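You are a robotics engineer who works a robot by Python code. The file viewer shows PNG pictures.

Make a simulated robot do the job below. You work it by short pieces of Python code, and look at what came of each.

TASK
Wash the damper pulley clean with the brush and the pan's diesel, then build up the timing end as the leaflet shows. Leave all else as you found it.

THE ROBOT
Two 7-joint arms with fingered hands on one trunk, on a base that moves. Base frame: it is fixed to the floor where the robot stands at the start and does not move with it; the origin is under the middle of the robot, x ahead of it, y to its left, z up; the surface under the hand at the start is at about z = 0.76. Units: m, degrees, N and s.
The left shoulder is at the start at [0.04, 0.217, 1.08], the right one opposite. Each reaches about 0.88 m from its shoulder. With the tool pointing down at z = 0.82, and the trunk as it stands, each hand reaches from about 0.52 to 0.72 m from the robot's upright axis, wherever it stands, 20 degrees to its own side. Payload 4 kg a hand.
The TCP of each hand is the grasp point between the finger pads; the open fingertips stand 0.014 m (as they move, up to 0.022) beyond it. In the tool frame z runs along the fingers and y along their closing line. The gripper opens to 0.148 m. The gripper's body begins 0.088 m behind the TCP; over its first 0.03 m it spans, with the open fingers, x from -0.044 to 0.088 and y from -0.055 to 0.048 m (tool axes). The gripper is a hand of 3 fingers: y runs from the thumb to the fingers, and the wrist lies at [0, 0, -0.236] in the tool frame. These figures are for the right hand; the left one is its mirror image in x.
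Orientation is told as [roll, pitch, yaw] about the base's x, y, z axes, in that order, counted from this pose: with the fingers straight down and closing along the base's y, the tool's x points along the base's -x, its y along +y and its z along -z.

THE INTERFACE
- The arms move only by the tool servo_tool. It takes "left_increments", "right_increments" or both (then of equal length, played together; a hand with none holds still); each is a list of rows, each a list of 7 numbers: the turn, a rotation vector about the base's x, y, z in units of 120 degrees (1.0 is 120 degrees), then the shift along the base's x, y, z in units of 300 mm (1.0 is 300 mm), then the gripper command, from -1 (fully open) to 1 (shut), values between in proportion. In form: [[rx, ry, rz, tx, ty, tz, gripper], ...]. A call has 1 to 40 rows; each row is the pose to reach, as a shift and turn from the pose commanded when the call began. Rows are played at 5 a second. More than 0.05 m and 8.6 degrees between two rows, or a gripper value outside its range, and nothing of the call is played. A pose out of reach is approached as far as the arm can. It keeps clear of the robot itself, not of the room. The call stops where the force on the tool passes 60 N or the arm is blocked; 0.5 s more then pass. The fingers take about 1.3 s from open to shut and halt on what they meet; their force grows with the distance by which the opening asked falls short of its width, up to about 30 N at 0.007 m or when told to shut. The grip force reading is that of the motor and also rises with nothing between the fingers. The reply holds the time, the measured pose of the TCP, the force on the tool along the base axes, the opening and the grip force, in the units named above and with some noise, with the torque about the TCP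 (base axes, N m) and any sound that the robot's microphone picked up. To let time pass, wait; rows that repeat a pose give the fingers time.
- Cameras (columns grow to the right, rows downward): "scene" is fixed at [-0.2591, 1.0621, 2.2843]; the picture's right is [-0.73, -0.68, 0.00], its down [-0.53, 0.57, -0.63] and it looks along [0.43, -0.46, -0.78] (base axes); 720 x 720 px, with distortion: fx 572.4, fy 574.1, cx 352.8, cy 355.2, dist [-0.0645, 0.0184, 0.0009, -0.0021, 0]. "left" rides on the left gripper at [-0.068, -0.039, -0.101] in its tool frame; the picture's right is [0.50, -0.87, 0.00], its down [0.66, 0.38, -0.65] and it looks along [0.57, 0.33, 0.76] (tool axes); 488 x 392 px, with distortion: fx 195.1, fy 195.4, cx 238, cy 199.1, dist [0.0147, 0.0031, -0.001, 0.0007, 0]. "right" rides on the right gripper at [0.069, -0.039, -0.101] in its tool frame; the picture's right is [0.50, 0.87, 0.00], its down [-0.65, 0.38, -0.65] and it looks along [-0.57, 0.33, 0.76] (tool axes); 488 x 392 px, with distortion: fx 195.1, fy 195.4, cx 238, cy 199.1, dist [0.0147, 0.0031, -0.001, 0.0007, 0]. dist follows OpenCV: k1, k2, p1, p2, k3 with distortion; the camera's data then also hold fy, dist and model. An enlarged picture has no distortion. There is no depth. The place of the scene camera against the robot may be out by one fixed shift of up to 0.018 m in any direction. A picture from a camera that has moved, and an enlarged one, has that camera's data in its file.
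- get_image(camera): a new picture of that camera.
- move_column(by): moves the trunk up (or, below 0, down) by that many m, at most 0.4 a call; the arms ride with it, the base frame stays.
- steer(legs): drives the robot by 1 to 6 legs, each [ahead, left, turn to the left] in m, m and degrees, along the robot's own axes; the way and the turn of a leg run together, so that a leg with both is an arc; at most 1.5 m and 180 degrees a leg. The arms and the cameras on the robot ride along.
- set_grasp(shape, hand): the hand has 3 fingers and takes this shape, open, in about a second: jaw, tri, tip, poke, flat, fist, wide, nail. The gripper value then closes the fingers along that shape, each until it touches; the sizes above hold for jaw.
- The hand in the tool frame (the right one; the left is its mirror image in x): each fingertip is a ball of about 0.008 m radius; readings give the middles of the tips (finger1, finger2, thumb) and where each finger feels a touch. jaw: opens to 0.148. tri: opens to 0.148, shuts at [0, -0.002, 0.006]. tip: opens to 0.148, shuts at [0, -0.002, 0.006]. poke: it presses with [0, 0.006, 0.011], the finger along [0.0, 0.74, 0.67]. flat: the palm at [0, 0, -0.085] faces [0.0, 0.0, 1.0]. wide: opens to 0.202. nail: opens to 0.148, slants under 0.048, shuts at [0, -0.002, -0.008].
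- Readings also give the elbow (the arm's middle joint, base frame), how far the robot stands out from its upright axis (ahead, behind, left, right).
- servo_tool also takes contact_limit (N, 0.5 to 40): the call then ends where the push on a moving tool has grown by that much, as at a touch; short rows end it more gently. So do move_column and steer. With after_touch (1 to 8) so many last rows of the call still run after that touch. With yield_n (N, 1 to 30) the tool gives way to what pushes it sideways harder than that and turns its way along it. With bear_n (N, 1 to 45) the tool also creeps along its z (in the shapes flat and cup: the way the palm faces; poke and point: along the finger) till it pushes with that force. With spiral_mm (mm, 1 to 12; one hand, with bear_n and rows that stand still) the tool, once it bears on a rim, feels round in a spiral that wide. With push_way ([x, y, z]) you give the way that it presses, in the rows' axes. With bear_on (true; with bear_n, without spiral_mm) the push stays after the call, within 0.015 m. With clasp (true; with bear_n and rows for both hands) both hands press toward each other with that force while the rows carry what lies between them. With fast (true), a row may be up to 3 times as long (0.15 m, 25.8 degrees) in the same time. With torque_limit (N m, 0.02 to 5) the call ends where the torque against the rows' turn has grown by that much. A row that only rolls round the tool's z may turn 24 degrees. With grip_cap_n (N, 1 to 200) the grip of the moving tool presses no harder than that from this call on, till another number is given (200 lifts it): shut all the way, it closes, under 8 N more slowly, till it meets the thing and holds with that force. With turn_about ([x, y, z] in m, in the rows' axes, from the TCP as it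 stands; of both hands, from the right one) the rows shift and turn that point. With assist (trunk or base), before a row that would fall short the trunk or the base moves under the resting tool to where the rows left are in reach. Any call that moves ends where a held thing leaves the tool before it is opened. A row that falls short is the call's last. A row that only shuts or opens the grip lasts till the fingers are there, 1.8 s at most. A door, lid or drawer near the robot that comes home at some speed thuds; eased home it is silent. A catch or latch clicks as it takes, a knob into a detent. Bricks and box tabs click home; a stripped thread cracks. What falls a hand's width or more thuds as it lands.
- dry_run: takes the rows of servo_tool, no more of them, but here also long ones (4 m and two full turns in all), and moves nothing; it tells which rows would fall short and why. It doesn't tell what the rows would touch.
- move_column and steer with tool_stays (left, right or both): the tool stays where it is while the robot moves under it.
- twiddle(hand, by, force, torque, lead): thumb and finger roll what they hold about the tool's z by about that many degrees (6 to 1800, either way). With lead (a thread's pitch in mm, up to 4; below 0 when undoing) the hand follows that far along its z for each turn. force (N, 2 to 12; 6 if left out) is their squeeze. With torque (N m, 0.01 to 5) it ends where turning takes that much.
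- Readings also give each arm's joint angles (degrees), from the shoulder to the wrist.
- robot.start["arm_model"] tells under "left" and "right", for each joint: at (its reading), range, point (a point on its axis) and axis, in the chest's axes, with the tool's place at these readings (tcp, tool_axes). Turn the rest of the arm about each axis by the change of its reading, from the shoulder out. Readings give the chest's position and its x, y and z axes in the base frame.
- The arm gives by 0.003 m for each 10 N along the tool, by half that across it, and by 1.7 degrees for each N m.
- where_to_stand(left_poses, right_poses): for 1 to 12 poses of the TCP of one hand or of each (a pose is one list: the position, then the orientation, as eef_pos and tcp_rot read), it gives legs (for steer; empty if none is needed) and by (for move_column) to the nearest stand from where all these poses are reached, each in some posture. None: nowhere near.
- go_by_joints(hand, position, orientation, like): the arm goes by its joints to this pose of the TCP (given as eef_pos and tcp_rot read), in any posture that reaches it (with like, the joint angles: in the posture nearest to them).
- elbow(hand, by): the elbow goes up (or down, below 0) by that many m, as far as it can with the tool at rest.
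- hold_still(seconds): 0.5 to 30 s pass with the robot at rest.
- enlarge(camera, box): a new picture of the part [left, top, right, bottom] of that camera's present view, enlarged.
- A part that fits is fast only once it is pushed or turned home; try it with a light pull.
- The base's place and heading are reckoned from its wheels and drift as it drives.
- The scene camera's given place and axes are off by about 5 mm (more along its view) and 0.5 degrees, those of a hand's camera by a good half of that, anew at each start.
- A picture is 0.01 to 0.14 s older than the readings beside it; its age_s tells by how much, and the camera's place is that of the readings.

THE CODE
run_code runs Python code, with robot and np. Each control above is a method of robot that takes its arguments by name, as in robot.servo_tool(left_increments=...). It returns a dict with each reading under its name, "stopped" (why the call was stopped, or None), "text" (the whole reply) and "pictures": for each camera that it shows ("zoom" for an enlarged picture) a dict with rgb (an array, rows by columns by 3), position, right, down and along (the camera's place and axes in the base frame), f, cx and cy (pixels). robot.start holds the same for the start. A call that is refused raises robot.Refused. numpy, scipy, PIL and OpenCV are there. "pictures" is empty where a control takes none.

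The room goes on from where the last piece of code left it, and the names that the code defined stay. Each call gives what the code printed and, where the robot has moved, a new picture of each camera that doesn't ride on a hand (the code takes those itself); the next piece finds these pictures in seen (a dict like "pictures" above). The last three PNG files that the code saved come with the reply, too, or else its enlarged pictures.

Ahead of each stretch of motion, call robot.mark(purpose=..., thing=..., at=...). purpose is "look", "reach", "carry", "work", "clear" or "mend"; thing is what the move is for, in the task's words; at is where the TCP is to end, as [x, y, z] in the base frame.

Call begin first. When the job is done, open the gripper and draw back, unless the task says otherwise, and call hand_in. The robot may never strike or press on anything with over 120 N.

Request:
begin()

```text
The code runs in /workdir/runs/start0.
t: 0.0
left_eef_pos: [0.448, -0.0663, 1.0176]
left_tcp_rot: [0.1, 0.1, 0.0]
left_ft_force: [0.6, -0.3, 0.3]
left_ft_torque: [0.0, 0.04, -0.01]
left_gripper_width: 0.1477
left_gripper_force: 0.1
left_shape: jaw
left_fingertips: [[-0.0706, 0.0407, 0.0062], [0.0712, 0.0408, 0.0069], [-0.0003, -0.0815, 0.0057]]
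left_joint angles: [114.3, 2.8, -91.0, 83.9, -103.4, 113.4, -45.8]
left_elbow: [0.3744, 0.2064, 1.2316]
right_eef_pos: [0.4057, -0.431, 1.0044]
right_tcp_rot: [0.1, 0.0, 0.0]
right_ft_force: [0.0, -0.3, -0.1]
right_ft_torque: [0.0, 0.03, 0.0]
right_gripper_width: 0.1478
right_gripper_force: 0.1
right_shape: jaw
right_fingertips: [[0.0713, 0.0404, 0.0062], [-0.0702, 0.0409, 0.0057], [-0.0004, -0.0813, 0.0054]]
right_joint angles: [103.2, -13.5, 75.6, 104.0, 26.2, 130.0, -51.0]
right_elbow: [0.3926, -0.1594, 1.1721]
trunk travel left (down, up): [-0.25, 0.256]
robot x, y, heading: [0.0016, 0.0008, -0.1]
stands out: [0.543, 0.276, 0.278, 0.521]
chest position: [0.0046, -0.0011, 1.0798]
chest axes: [[1.0, 0.0, -0.0048], [0.0, 1.0, 0.001], [0.0048, -0.001, 1.0]]
at 0 s; pictures: scene
```

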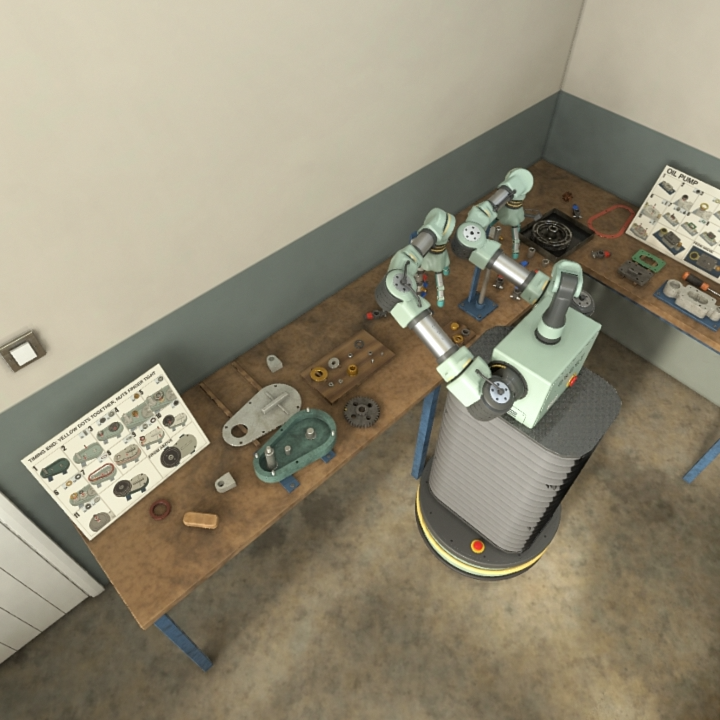

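```python
import numpy as np, cv2
from PIL import Image
def save(p,name):
    Image.fromarray(np.asarray(p['rgb']).astype(np.uint8)).save(name)
print(robot.start.keys())
print(robot.start['pictures'].keys())
for n,b in [('leaf',[15,355,215,555]),('case',[190,320,400,530]),('pan',[440,160,660,380])]:
    r=robot.enlarge(camera='scene',box=b)
    p=r['pictures']['zoom']
    print({k:v for k,v in p.items() if k!='rgb'},p['rgb'].shape)
    save(p,n+'.png')
```

```text
dict_keys(['stopped', 'text', 't', 'left_eef_pos', 'left_tcp_rot', 'left_ft_force', 'left_ft_torque', 'left_gripper_width', 'left_gripper_force', 'left_shape', 'left_fingertips', 'left_joint angles', 'left_elbow', 'right_eef_pos', 'right_tcp_rot', 'right_ft_force', 'right_ft_torque', 'right_gripper_width', 'right_gripper_force', 'right_shape', 'right_fingertips', 'right_joint angles', 'right_elbow', 'trunk travel left (down, up)', 'robot x, y, heading', 'stands out', 'chest position', 'chest axes', 'pictures', 'arm_model'])
dict_keys(['scene', 'right', 'left'])
{'position': array([-0.2591,  1.0621,  2.2843]), 'right': array([-0.7343, -0.6788,  0.    ]), 'down': array([-0.527 ,  0.57  , -0.6304]), 'along': array([ 0.4279, -0.4629, -0.7763]), 'f': 1986.8, 'cx': 1199.4, 'cy': 6.9, 'age_s': 0.106} (720, 720, 3)
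{'position': array([-0.2591,  1.0621,  2.2843]), 'right': array([-0.7343, -0.6788,  0.    ]), 'down': array([-0.527 ,  0.57  , -0.6304]), 'along': array([ 0.4279, -0.4629, -0.7763]), 'f': 1946.7, 'cx': 558.1, 'cy': 121.0, 'age_s': 0.106} (720, 720, 3)
{'position': array([-0.2591,  1.0621,  2.2843]), 'right': array([-0.7343, -0.6788,  0.    ]), 'down': array([-0.527 ,  0.57  , -0.6304]), 'along': array([ 0.4279, -0.4629, -0.7763]), 'f': 1800.0, 'cx': -275.0, 'cy': 635.4, 'age_s': 0.106} (720, 720, 3)
at 0 s; pictures: leaf.png, case.png, pan.png
```

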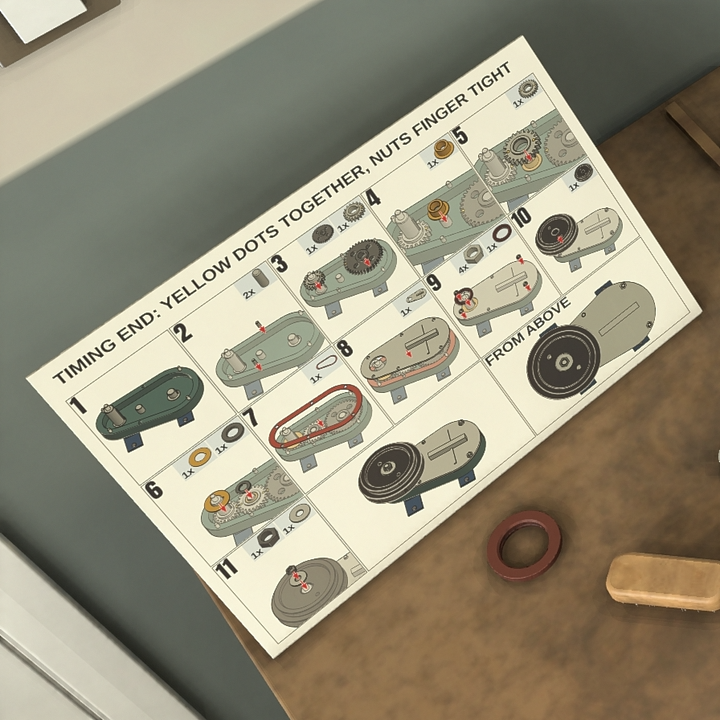

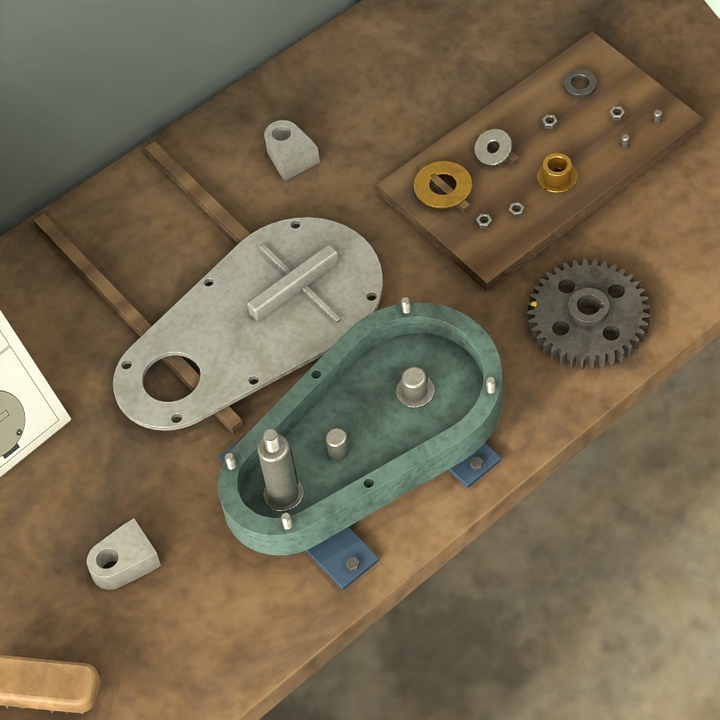

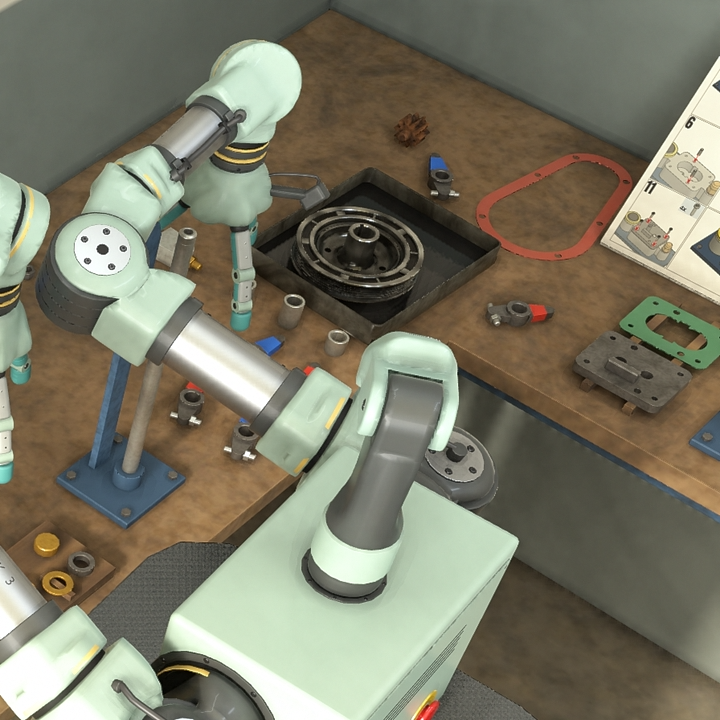

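```python
def zoom(b,name=None,cam='scene'):
    r=robot.enlarge(camera=cam,box=b)
    p=r['pictures']['zoom']
    if name: save(p,name+'.png')
    return p
zoom([25,420,115,510],'a');zoom([85,385,165,465],'b');zoom([115,360,195,440],'c')
```

```text
at 0 s; pictures: a.png, b.png, c.png
```

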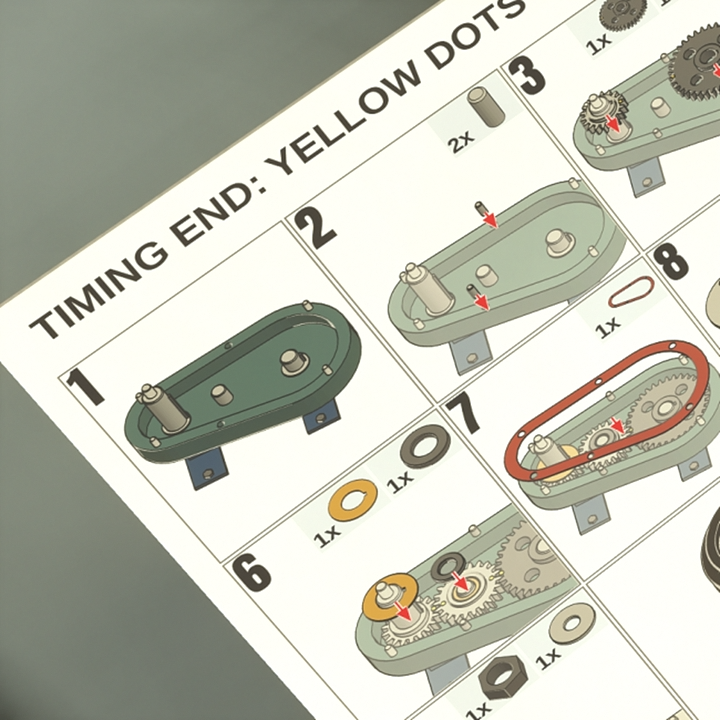

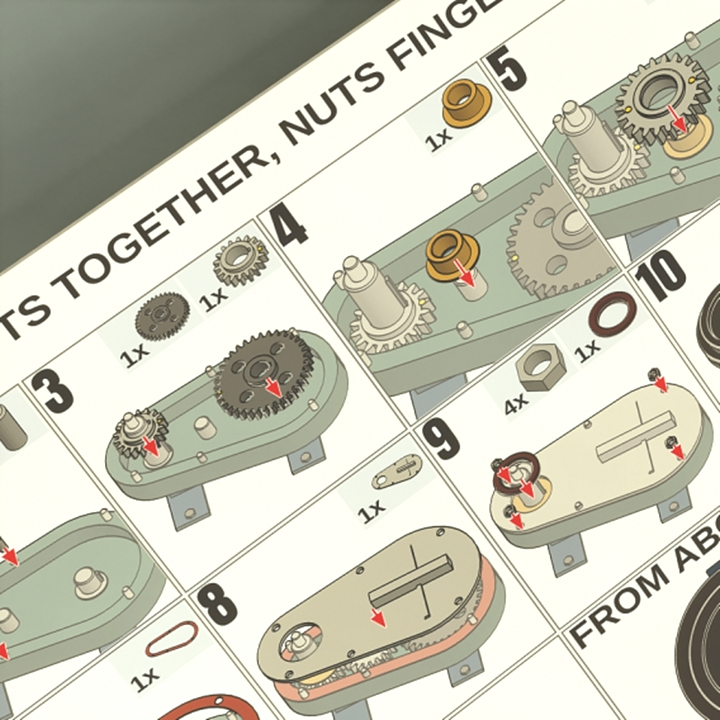

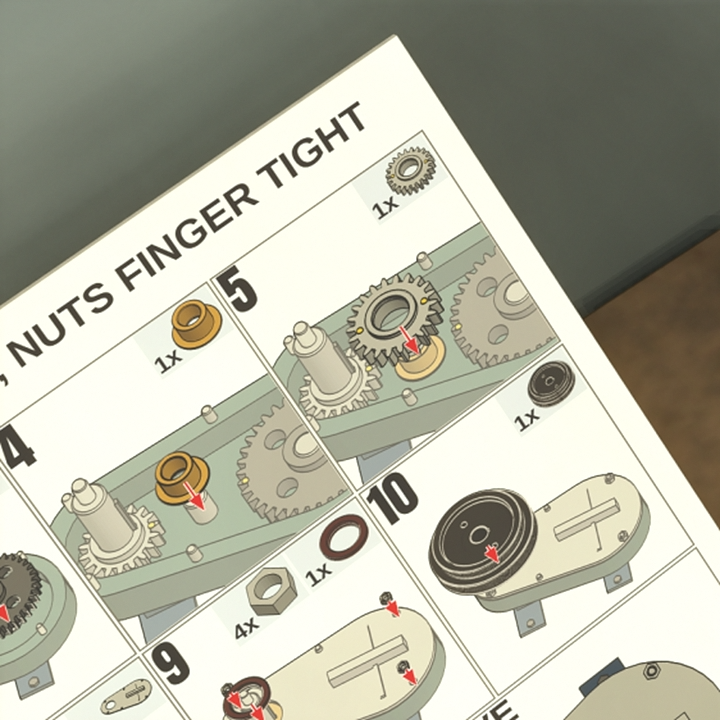

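```python
zoom([50,460,130,540],'a');zoom([100,420,180,500],'b');zoom([135,400,215,480],'c')
```

```text
at 0 s; pictures: a.png, b.png, c.png
```

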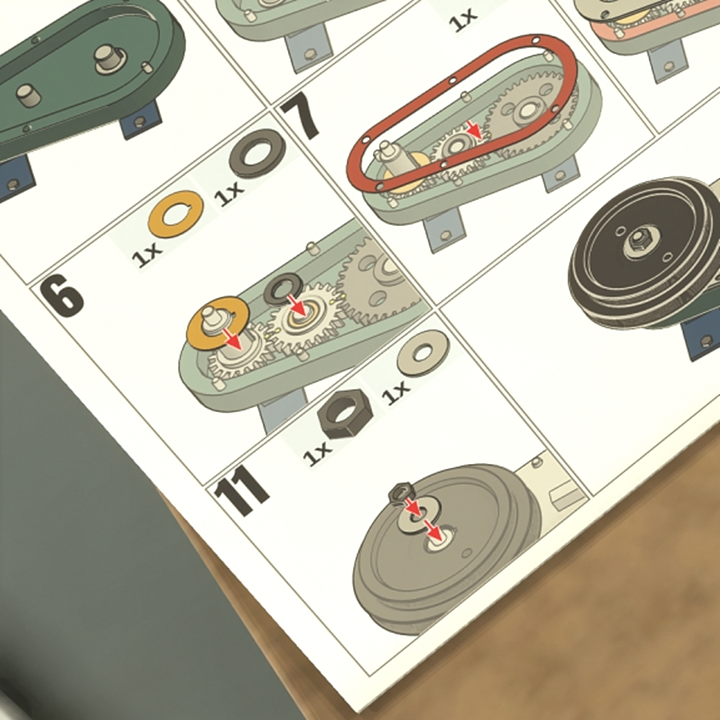

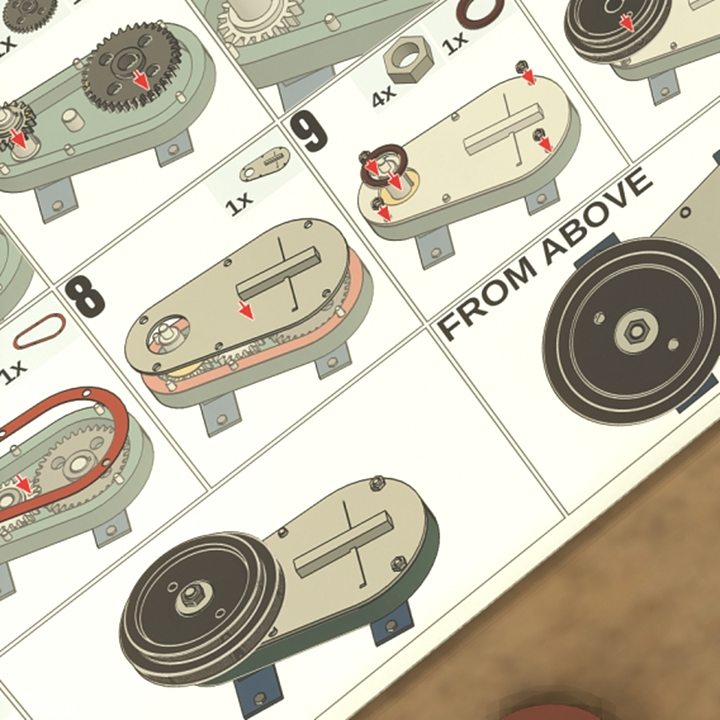

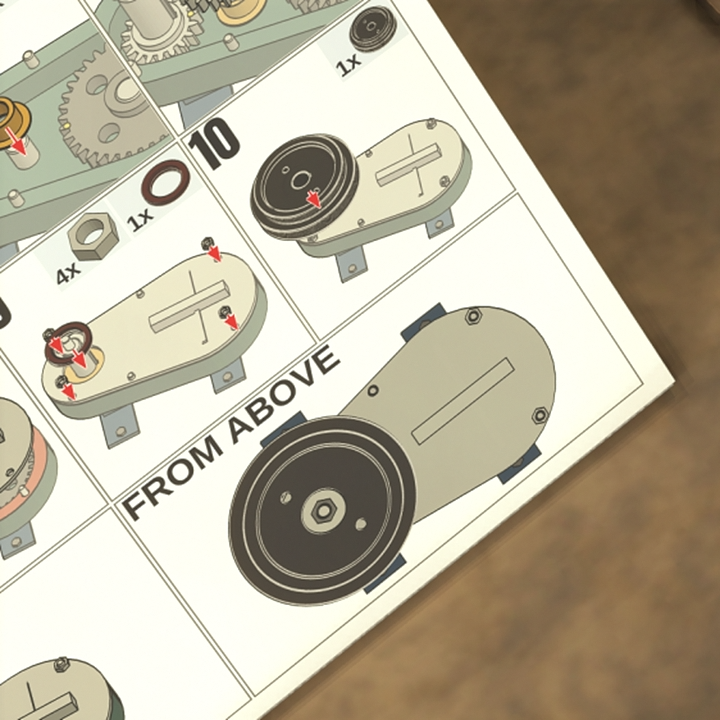

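```python
for c in ['left','right']:
    p=robot.get_image(camera=c)['pictures'][c]
    im=cv2.resize(np.asarray(p['rgb']),None,fx=2,fy=2,interpolation=cv2.INTER_CUBIC)
    Image.fromarray(im).save(c+'.png')
    print({k:v for k,v in p.items() if k!='rgb'})
zoom([560,160,720,320],'c')
print(robot.start['arm_model'])
```

```text
{'position': array([ 0.5162, -0.1058,  1.1197]), 'right': array([-0.5001, -0.8659,  0.0017]), 'down': array([-0.6548,  0.3795,  0.6535]), 'along': array([-0.5666,  0.3257, -0.7569]), 'f': 195.1, 'cx': 238.0, 'cy': 199.1, 'fy': 195.4, 'dist': array([ 0.0147,  0.0031, -0.001 ,  0.0007,  0.    ]), 'model': 'radial', 'age_s': 0.123}
{'position': array([ 0.3385, -0.4701,  1.1053]), 'right': array([-0.4989,  0.8667,  0.0025]), 'down': array([0.6564, 0.376 , 0.654 ]), 'along': array([ 0.5659,  0.328 , -0.7564]), 'f': 195.1, 'cx': 238.0, 'cy': 199.1, 'fy': 195.4, 'dist': array([ 0.0147,  0.0031, -0.001 ,  0.0007,  0.    ]), 'model': 'radial', 'age_s': 0.115}
{'left': {'at': [114.3, 2.82, -90.99, 83.93, -103.37, 113.38, -45.79], 'range': [[-66.0, 170.0], [-23.0, 147.0], [-147.0, 147.0], [2.0, 144.0], [-164.0, 164.0], [-164.0, 164.0], [-172.0, 172.0]], 'point': [[0.0349, 0.1475, 0.0008], [0.0349, 0.2176, 0.0008], [0.1344, 0.2231, 0.0463], [0.3682, 0.2057, 0.1526], [0.4083, 0.1226, 0.1694], [0.4362, -0.064, 0.1788], [0.4367, -0.0641, 0.1238]], 'axis': [[0.0, -1.0, 0.001], [-0.4158, 0.0009, 0.9095], [-0.9084, -0.0496, -0.4152], [0.4149, 0.0163, -0.9097], [-0.1477, 0.9878, -0.0497], [0.5994, 0.6213, 0.5047], [-0.0086, 0.001, 1.0]], 'slides': [False, False, False, False, False, False, False], 'tcp': [0.4382, -0.0642, -0.0569], 'tool_axes': [[-1.0, -0.0002, -0.0086], [-0.0002, 1.0, -0.001], [0.0086, -0.001, -1.0]]}, 'right': {'at': [103.16, -13.52, 75.61, 103.96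, 26.16, 129.98, -51.04], 'range': [[-66.0, 170.0], [-23.0, 147.0], [-147.0, 147.0], [2.0, 144.0], [-164.0, 164.0], [-164.0, 164.0], [-172.0, 172.0]], 'point': [[0.0349, -0.1453, 0.0011], [0.0349, -0.2155, 0.0012], [0.1385, -0.1898, 0.0259], [0.3852, -0.1583, 0.0925], [0.4077, -0.2446, 0.1218], [0.3943, -0.4278, 0.1656], [0.3948, -0.4279, 0.1106]], 'axis': [[0.0, -1.0, 0.001], [0.2323, -0.001, -0.9727], [0.9457, 0.2339, 0.2256], [0.2814, -0.2425, -0.9284], [-0.0706, -0.9702, 0.232], [0.5488, -0.6738, -0.4948], [0.0086, -0.001, -1.0]], 'slides': [False, False, False, False, False, False, False], 'tcp': [0.3964, -0.4281, -0.07], 'tool_axes': [[-1.0, 0.0, -0.0086], [0.0, 1.0, -0.001], [0.0086, -0.001, -1.0]]}}
at 0 s; pictures: left.png, right.png, c.png
```

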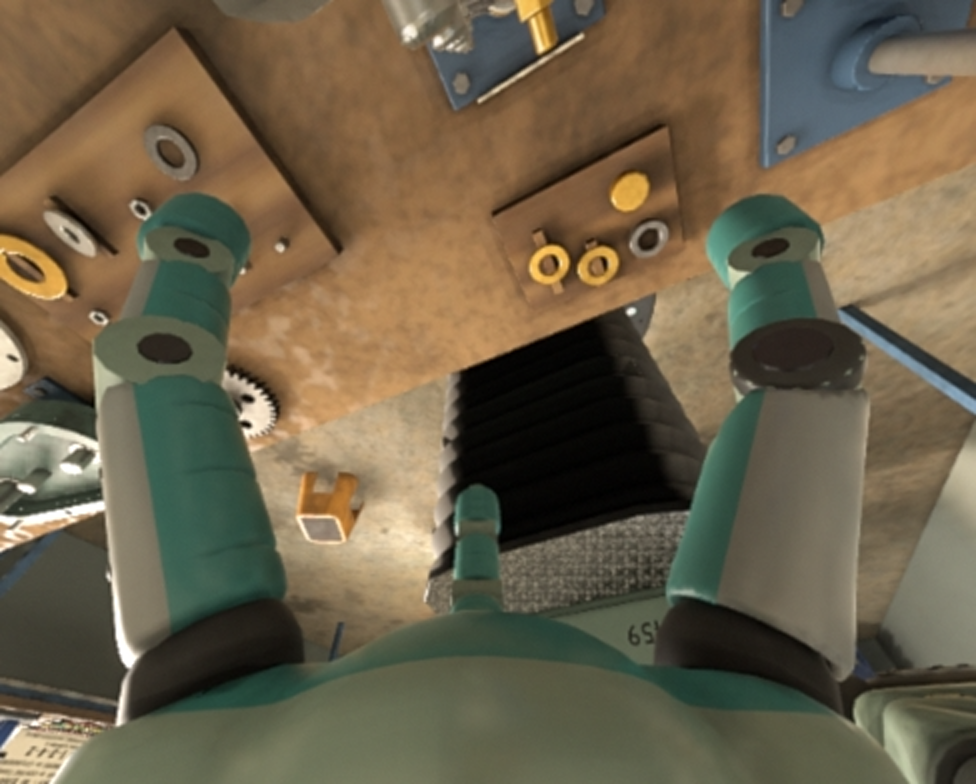

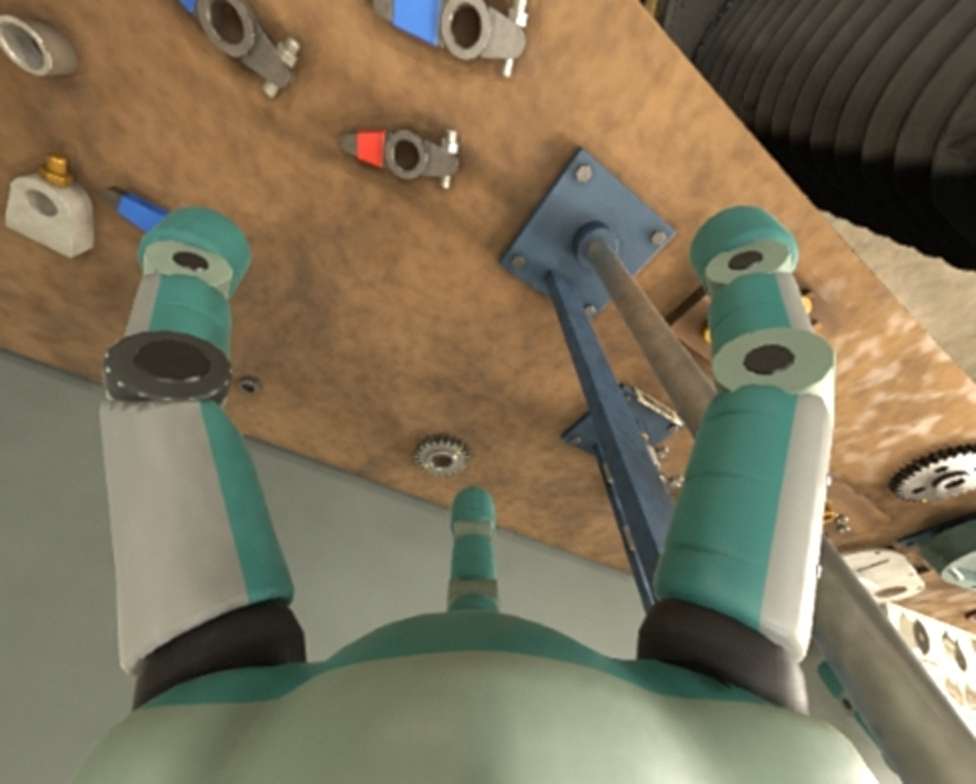

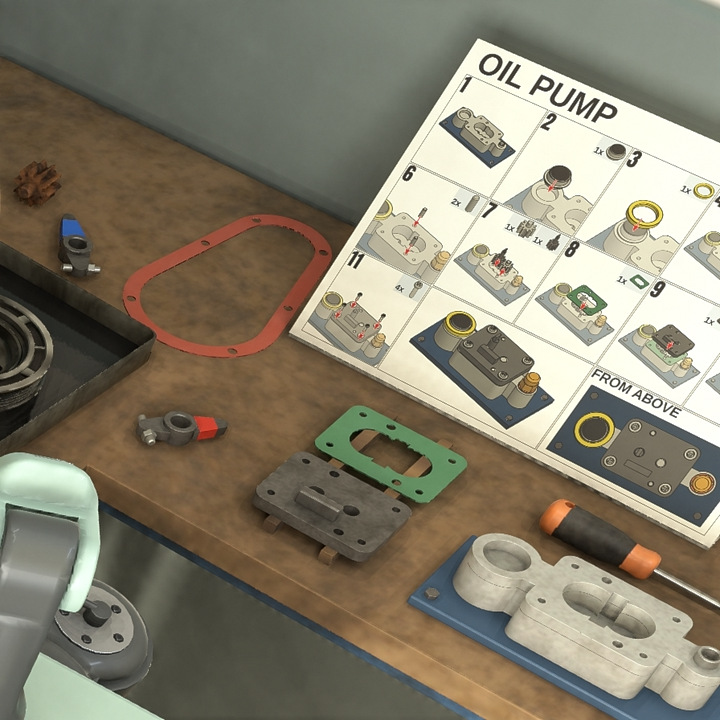

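```python
zoom([350,230,470,350],'a');zoom([440,200,560,320],'b');zoom([500,170,620,290],'c')
```

```text
at 0 s; pictures: a.png, b.png, c.png
```

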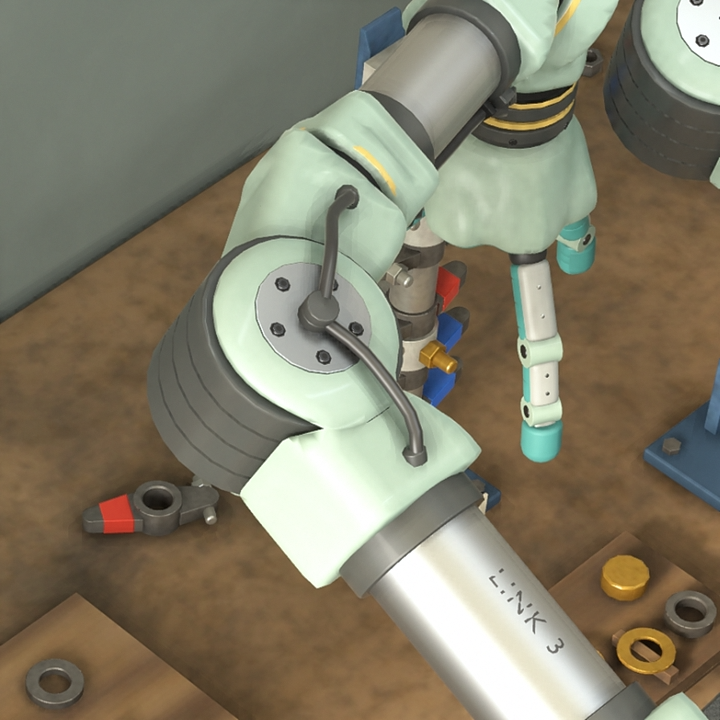

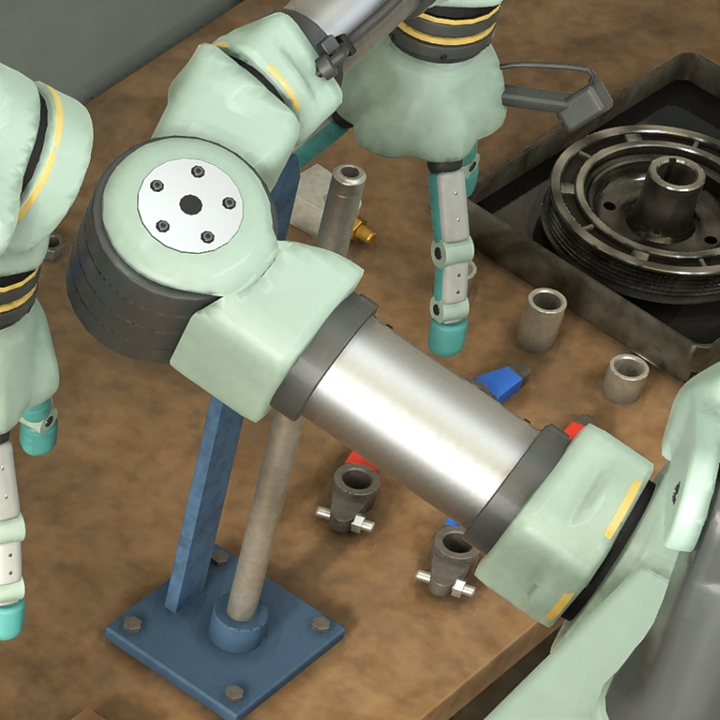

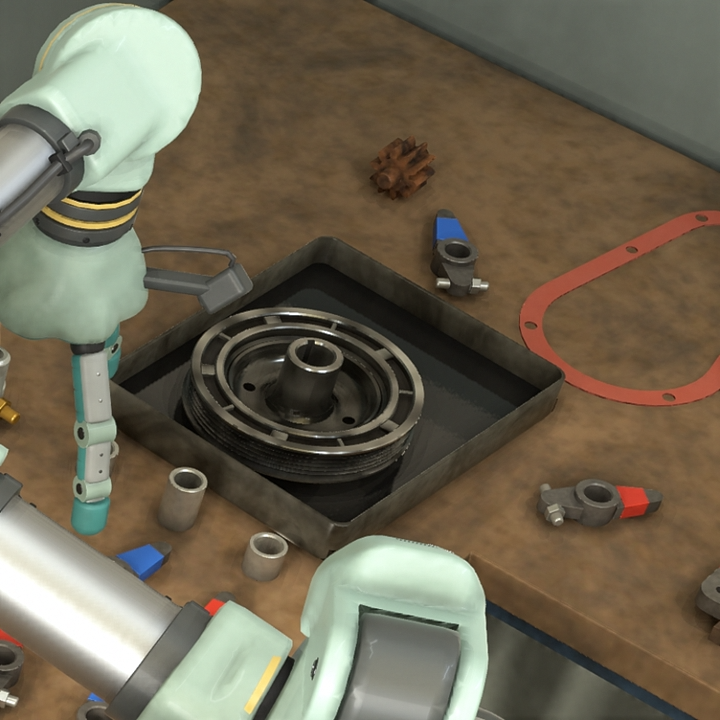

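```python
zoom([295,320,405,430],'a');zoom([240,395,350,505],'b');zoom([135,450,245,560],'c')
```

```text
at 0 s; pictures: a.png, b.png, c.png
```

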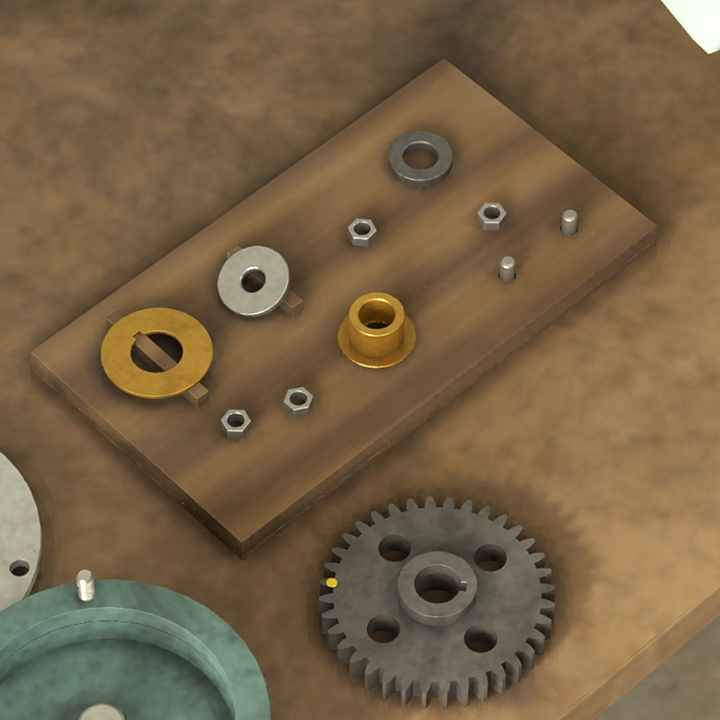

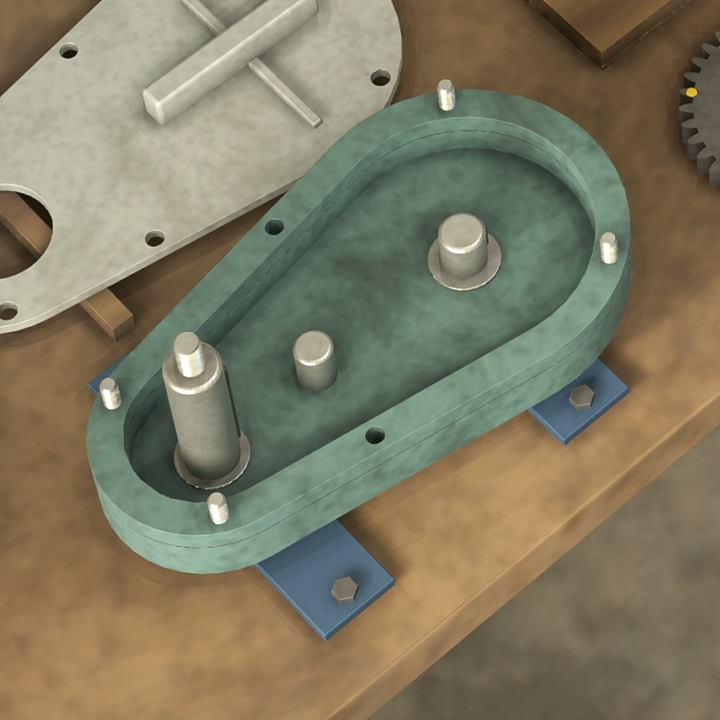

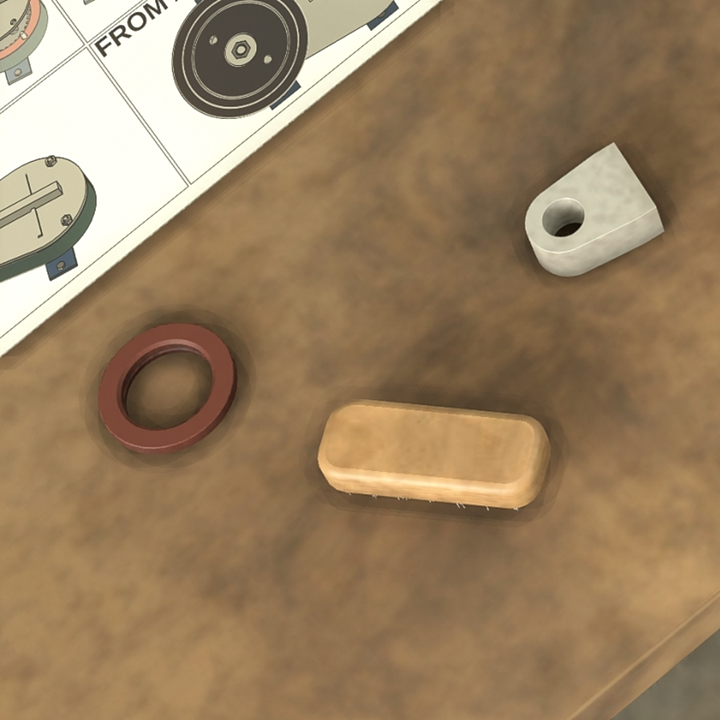

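```python
zoom([180,190,260,270],'a','right');zoom([90,160,170,240],'b','right');zoom([120,200,220,300],'c','left')
```

```text
at 0 s; pictures: a.png, b.png, c.png
```

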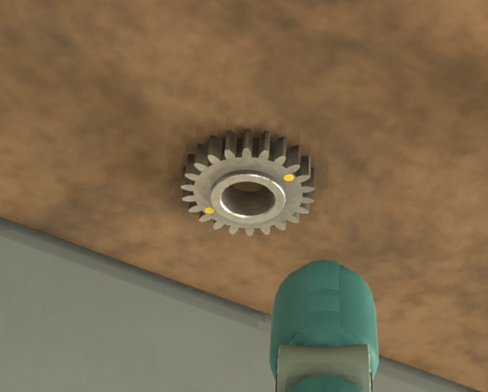

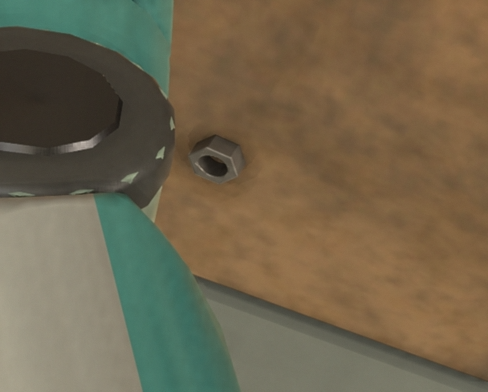

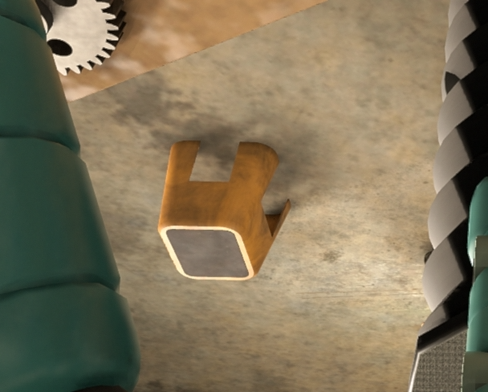

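```python
def ray(p,u,v):
    if 'dist' in p and p['dist'] is not None:
        K=np.array([[p['f'],0,p['cx']],[0,p.get('fy',p['f']),p['cy']],[0,0,1]],float)
        x,y=cv2.undistortPoints(np.array([[[u,v]]],float),K,np.array(p['dist'],float))[0,0]
    else:
        x=(u-p['cx'])/p['f'];y=(v-p['cy'])/p['f']
    d=np.array(p['along'])+x*np.array(p['right'])+y*np.array(p['down'])
    return np.array(p['position'],float),d/np.linalg.norm(d)
def onz(p,u,v,z):
    o,d=ray(p,u,v); return o+d*(z-o[2])/d[2]
def proj(p,P):
    P=np.asarray(P,float); sh=P.shape[:-1]; Q=P.reshape(-1,3)-np.array(p['position'])
    zc=Q@np.array(p['along']); x=Q@np.array(p['right'])/zc; y=Q@np.array(p['down'])/zc
    if 'dist' in p and p['dist'] is not None:
        k1,k2,p1,p2,k3=p['dist']; r2=x*x+y*y; s=1+k1*r2+k2*r2**2+k3*r2**3
        x,y=x*s+2*p1*x*y+p2*(r2+2*x*x), y*s+p1*(r2+2*y*y)+2*p2*x*y
    u=p['f']*x+p['cx']; v=p.get('fy',p['f'])*y+p['cy']
    u[zc<=0.01]=-1e4
    return np.stack([u,v],-1).reshape(sh+(2,))
def tri(obs):
    A=np.zeros((3,3));b=np.zeros(3)
    rs=[ray(*o) for o in obs]
    for o,d in rs:
        M=np.eye(3)-np.outer(d,d);A+=M;b+=M@o
    P=np.linalg.solve(A,b)
    return P,[np.linalg.norm(np.cross(P-o,d)) for o,d in rs]
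def topview(p,x0,x1,y0,y1,z,res=0.001,grid=0.05,name=None):
    # picture: up = +x, left = +y
    xs=np.arange(x1,x0,-res); ys=np.arange(y1,y0,-res)
    X,Y=np.meshgrid(xs,ys,indexing='ij')
    uv=proj(p,np.stack([X,Y,np.full_like(X,z)],-1)).astype(np.float32)
    im=cv2.remap(np.ascontiguousarray(p['rgb']).astype(np.uint8),uv[...,0],uv[...,1],cv2.INTER_CUBIC)
    if grid:
        ov=im.copy()
        for x in np.arange(np.ceil(x0/grid)*grid,x1,grid):
            r=int(round((x1-x)/res)); cv2.line(ov,(0,r),(im.shape[1],r),(0,255,255),1)
        for y in np.arange(np.ceil(y0/grid)*grid,y1,grid):
            c=int(round((y1-y)/res)); cv2.line(ov,(c,0),(c,im.shape[0]),(0,255,255),1)
        im=cv2.addWeighted(im,0.75,ov,0.25,0)
        for x in np.arange(np.ceil(x0/grid)*grid,x1,grid):
            r=int(round((x1-x)/res)); cv2.putText(im,('%.3f'%x).rstrip('0'),(0,r-2),0,0.38,(255,255,0),1)
        for y in np.arange(np.ceil(y0/grid)*grid,y1,grid):
            c=int(round((y1-y)/res)); cv2.putText(im,('%.3f'%y).rstrip('0'),(c+2,10),0,0.38,(255,255,0),1)
    if name: Image.fromarray(im).save(name+'.png')
    return im
S0=robot.get_image(camera='scene')['pictures']['scene']
L0=robot.get_image(camera='left')['pictures']['left']
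R0=robot.get_image(camera='right')['pictures']['right']
topview(S0,-0.7,1.0,-1.4,1.4,0.76,0.002,0.1,'a')
print('stool',onz(L0,165,255,0.3),onz(L0,165,240,0.0))
print('idler',onz(R0,221,229,0.775),'nut',onz(R0,125,193,0.77))
topview(L0,0.1,0.9,-0.5,0.6,0.76,0.001,0.1,'b');
topview(R0,0.1,0.9,-0.9,0.3,0.76,0.001,0.1,'c');
```

```text
stool [-0.29776072  0.98185383  0.3       ] [-0.41559324  1.2080832   0.        ]
idler [ 0.69562257 -0.31413364  0.775     ] nut [ 0.69774097 -0.5491873   0.77      ]
at 0 s; pictures: a.png, b.png, c.png
```

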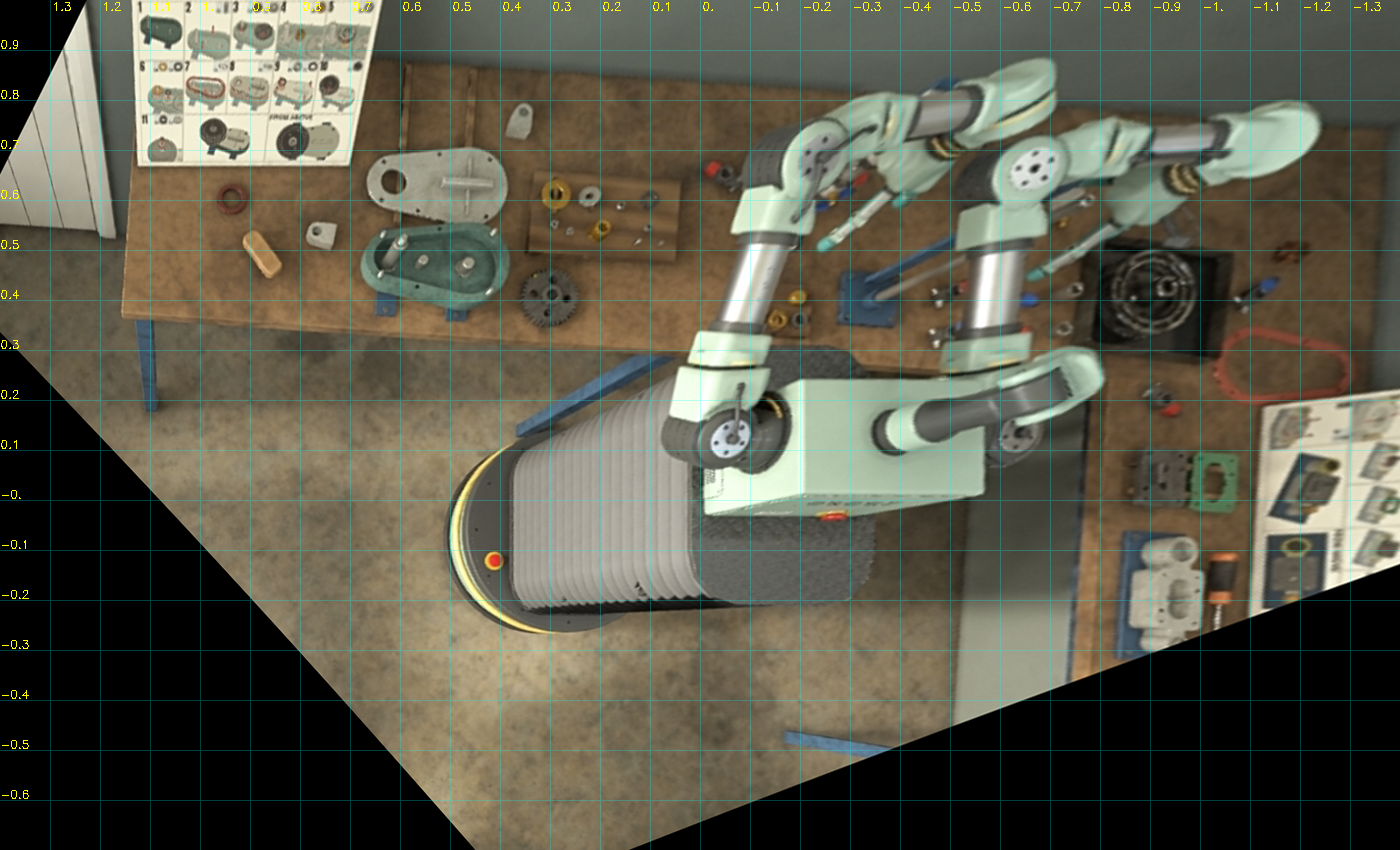

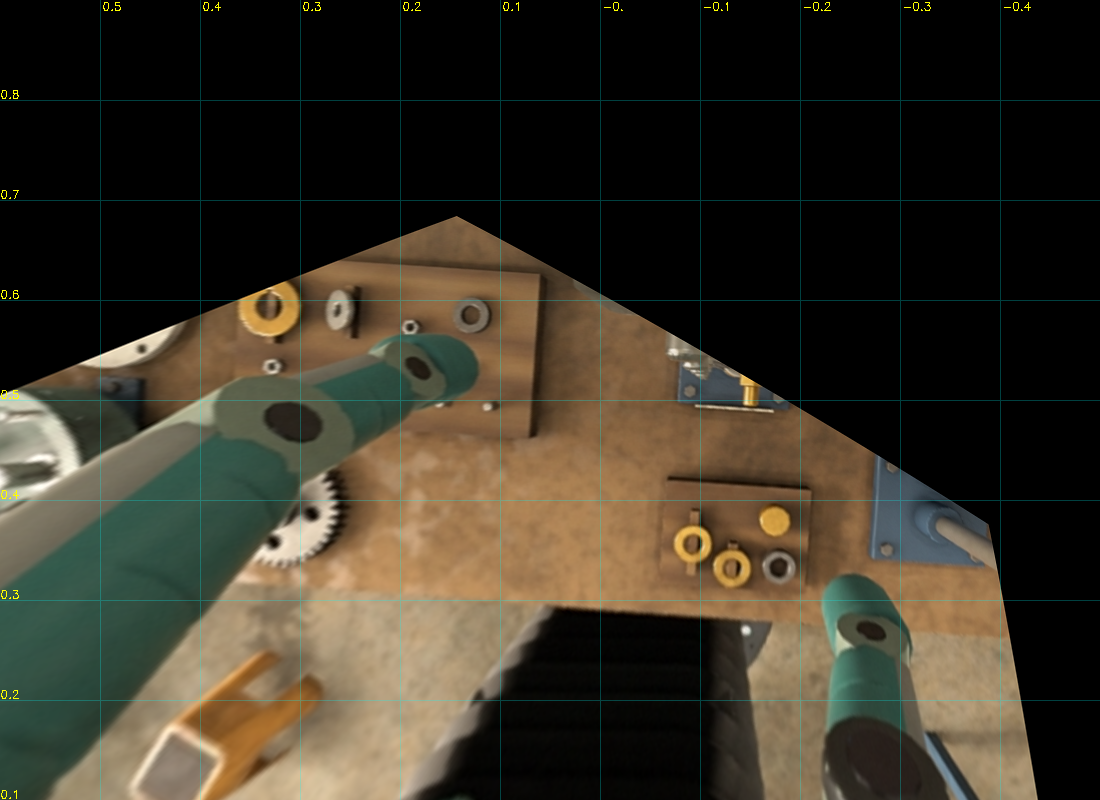

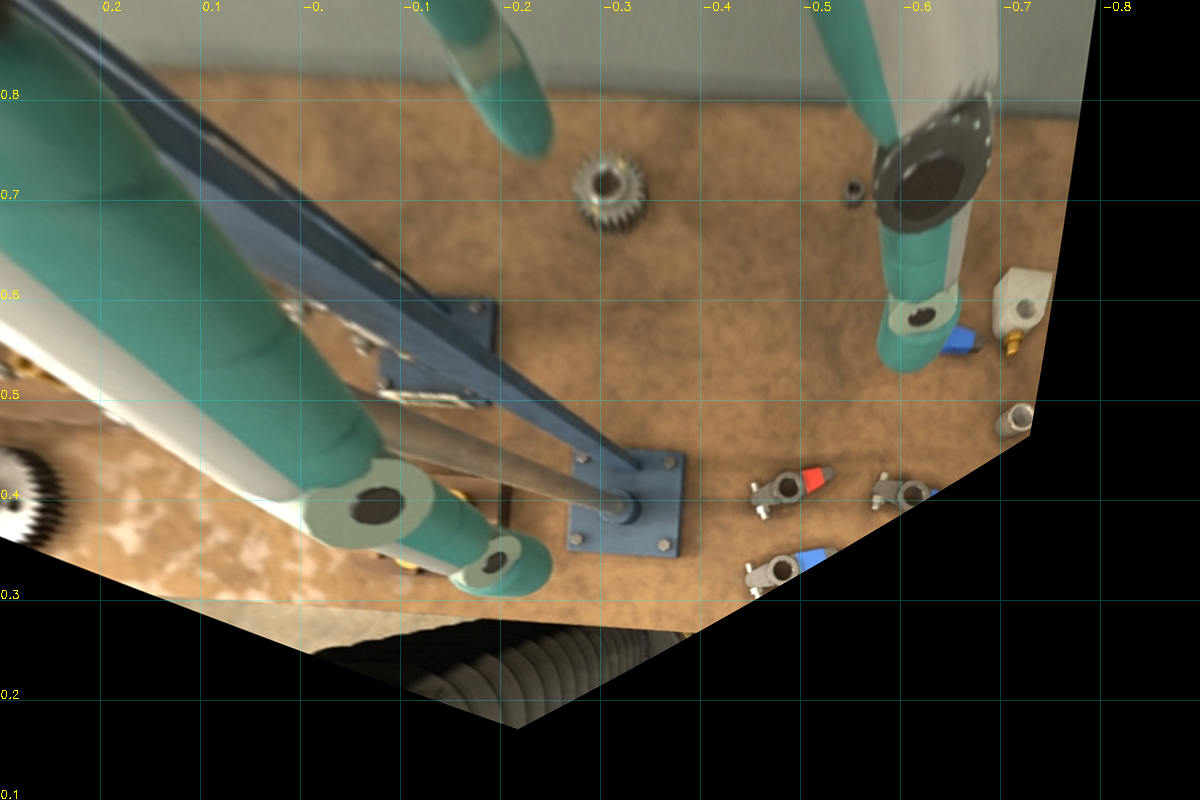

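```python
zb=zoom([440,200,560,320]); za=zoom([350,230,470,350])
def vheight(p,base_xy,u,v):
    o,d=ray(p,u,v); t=np.dot(np.array(base_xy)-o[:2],d[:2])/np.dot(d[:2],d[:2]); P=o+t*d
    return P
B=onz(zb,237,628,0.78); print('shaft base',B,'top',vheight(zb,B[:2],348,175))
B2=onz(zb,185,600,0.768); print('post base',B2,'top',vheight(zb,B2[:2],292,160))
print('post2 top',[onz(za,380,20,z) for z in (1.0,1.05,1.1)])
zoom([525,205,585,265],'a'); zoom([105,470,155,510],'b'); zoom([90,0,320,70],'c','left')
```

```text
shaft base [ 0.38806945 -0.32532102  0.78      ] top [ 0.38879706 -0.32498116  1.1312685 ]
post base [ 0.43156175 -0.33445244  0.768     ] top [ 0.42860835 -0.33590528  1.11387619]
post2 top [array([ 0.66690468, -0.25438035,  1.        ]), array([ 0.63085373, -0.20312751,  1.05      ]), array([ 0.59480278, -0.15187468,  1.1       ])]
at 0 s; pictures: a.png, b.png, c.png
```

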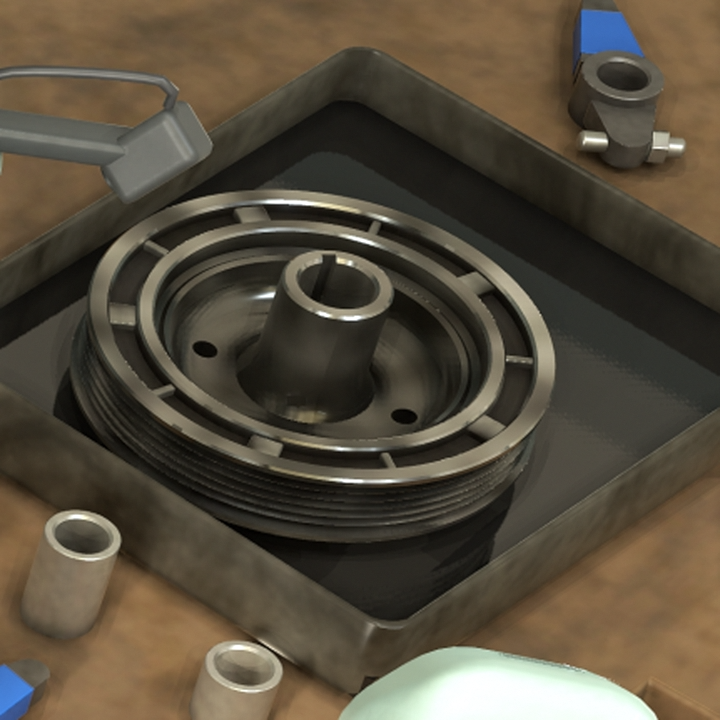

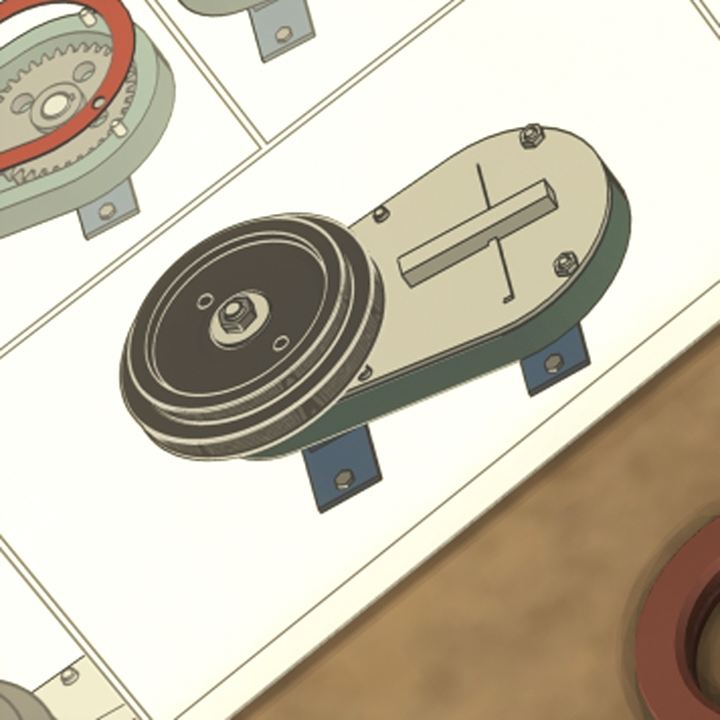

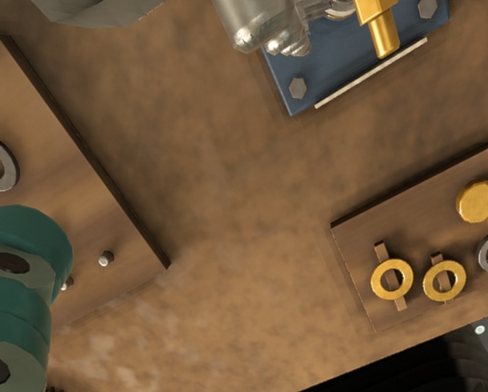

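```python
from scipy.spatial.transform import Rotation as Rot, Slerp
R0t=np.diag([-1.,1,-1])
def rpy2R(r): return Rot.from_euler('xyz',r,degrees=True).as_matrix()@R0t
def R2rpy(R): return Rot.from_matrix(R@R0t).as_euler('xyz',degrees=True)
ST=dict(robot.start)
def upd(r):
    for k,v in r.items():
        if k not in('pictures',): ST[k]=v
    return r
def pose(h): return np.array(ST[h+'_eef_pos'],float),rpy2R(ST[h+'_tcp_rot'])
def tips(h):
    P,R=pose(h); return P+np.array(ST[h+'_fingertips'])@R.T
def drawpts(p,pts,name,col=(255,0,0),scale=1,r=4):
    im=np.ascontiguousarray(p['rgb']).astype(np.uint8).copy()
    if scale!=1: im=cv2.resize(im,None,fx=scale,fy=scale,interpolation=cv2.INTER_CUBIC)
    for u,v in proj(p,np.array(pts)):
        if abs(u)<5000 and abs(v)<5000: cv2.circle(im,(int(round((u+.5)*scale-.5)),int(round((v+.5)*scale-.5))),r,col,1)
    Image.fromarray(im).save(name+'.png')
print(proj(za,tips('left')),proj(zb,tips('right')))
drawpts(za,tips('left'),'a');drawpts(zb,tips('right'),'b')
zt=zoom([295,320,405,430])
zl=zoom([30,20,190,150],'c','left')
print({k:v for k,v in zl.items() if k!='rgb'})
for z in (0,0.1,0.2,0.3,0.4): print(onz(L0,161,264,z))
print(onz(L0,152,237,0),onz(L0,175,237,0),onz(L0,183,250,0))
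```

```text
[[328.83548592 324.9592312 ]
 [540.47700602 455.40912123]
 [572.14907956 270.46185816]] [[445.57811064 348.55946968]
 [240.9130377  240.09513939]
 [454.25431705 194.34857131]]
{'position': array([ 0.5162, -0.1058,  1.1197]), 'right': array([-0.5001, -0.8659,  0.0017]), 'down': array([-0.6548,  0.3795,  0.6535]), 'along': array([-0.5666,  0.3257, -0.7569]), 'f': 597.6, 'cx': 628.8, 'cy': 538.1, 'age_s': 0.123}
[-0.6982186   1.53430802  0.        ]
[-0.58975931  1.38783057  0.1       ]
[-0.48130003  1.24135312  0.2       ]
[-0.37284075  1.09487567  0.3       ]
[-0.26438146  0.94839821  0.4       ]
[-0.32387703  1.27826183  0.        ] [-0.42853921  1.09880251  0.        ] [-0.62050484  1.16848534  0.        ]
at 0 s; pictures: a.png, b.png, c.png
```

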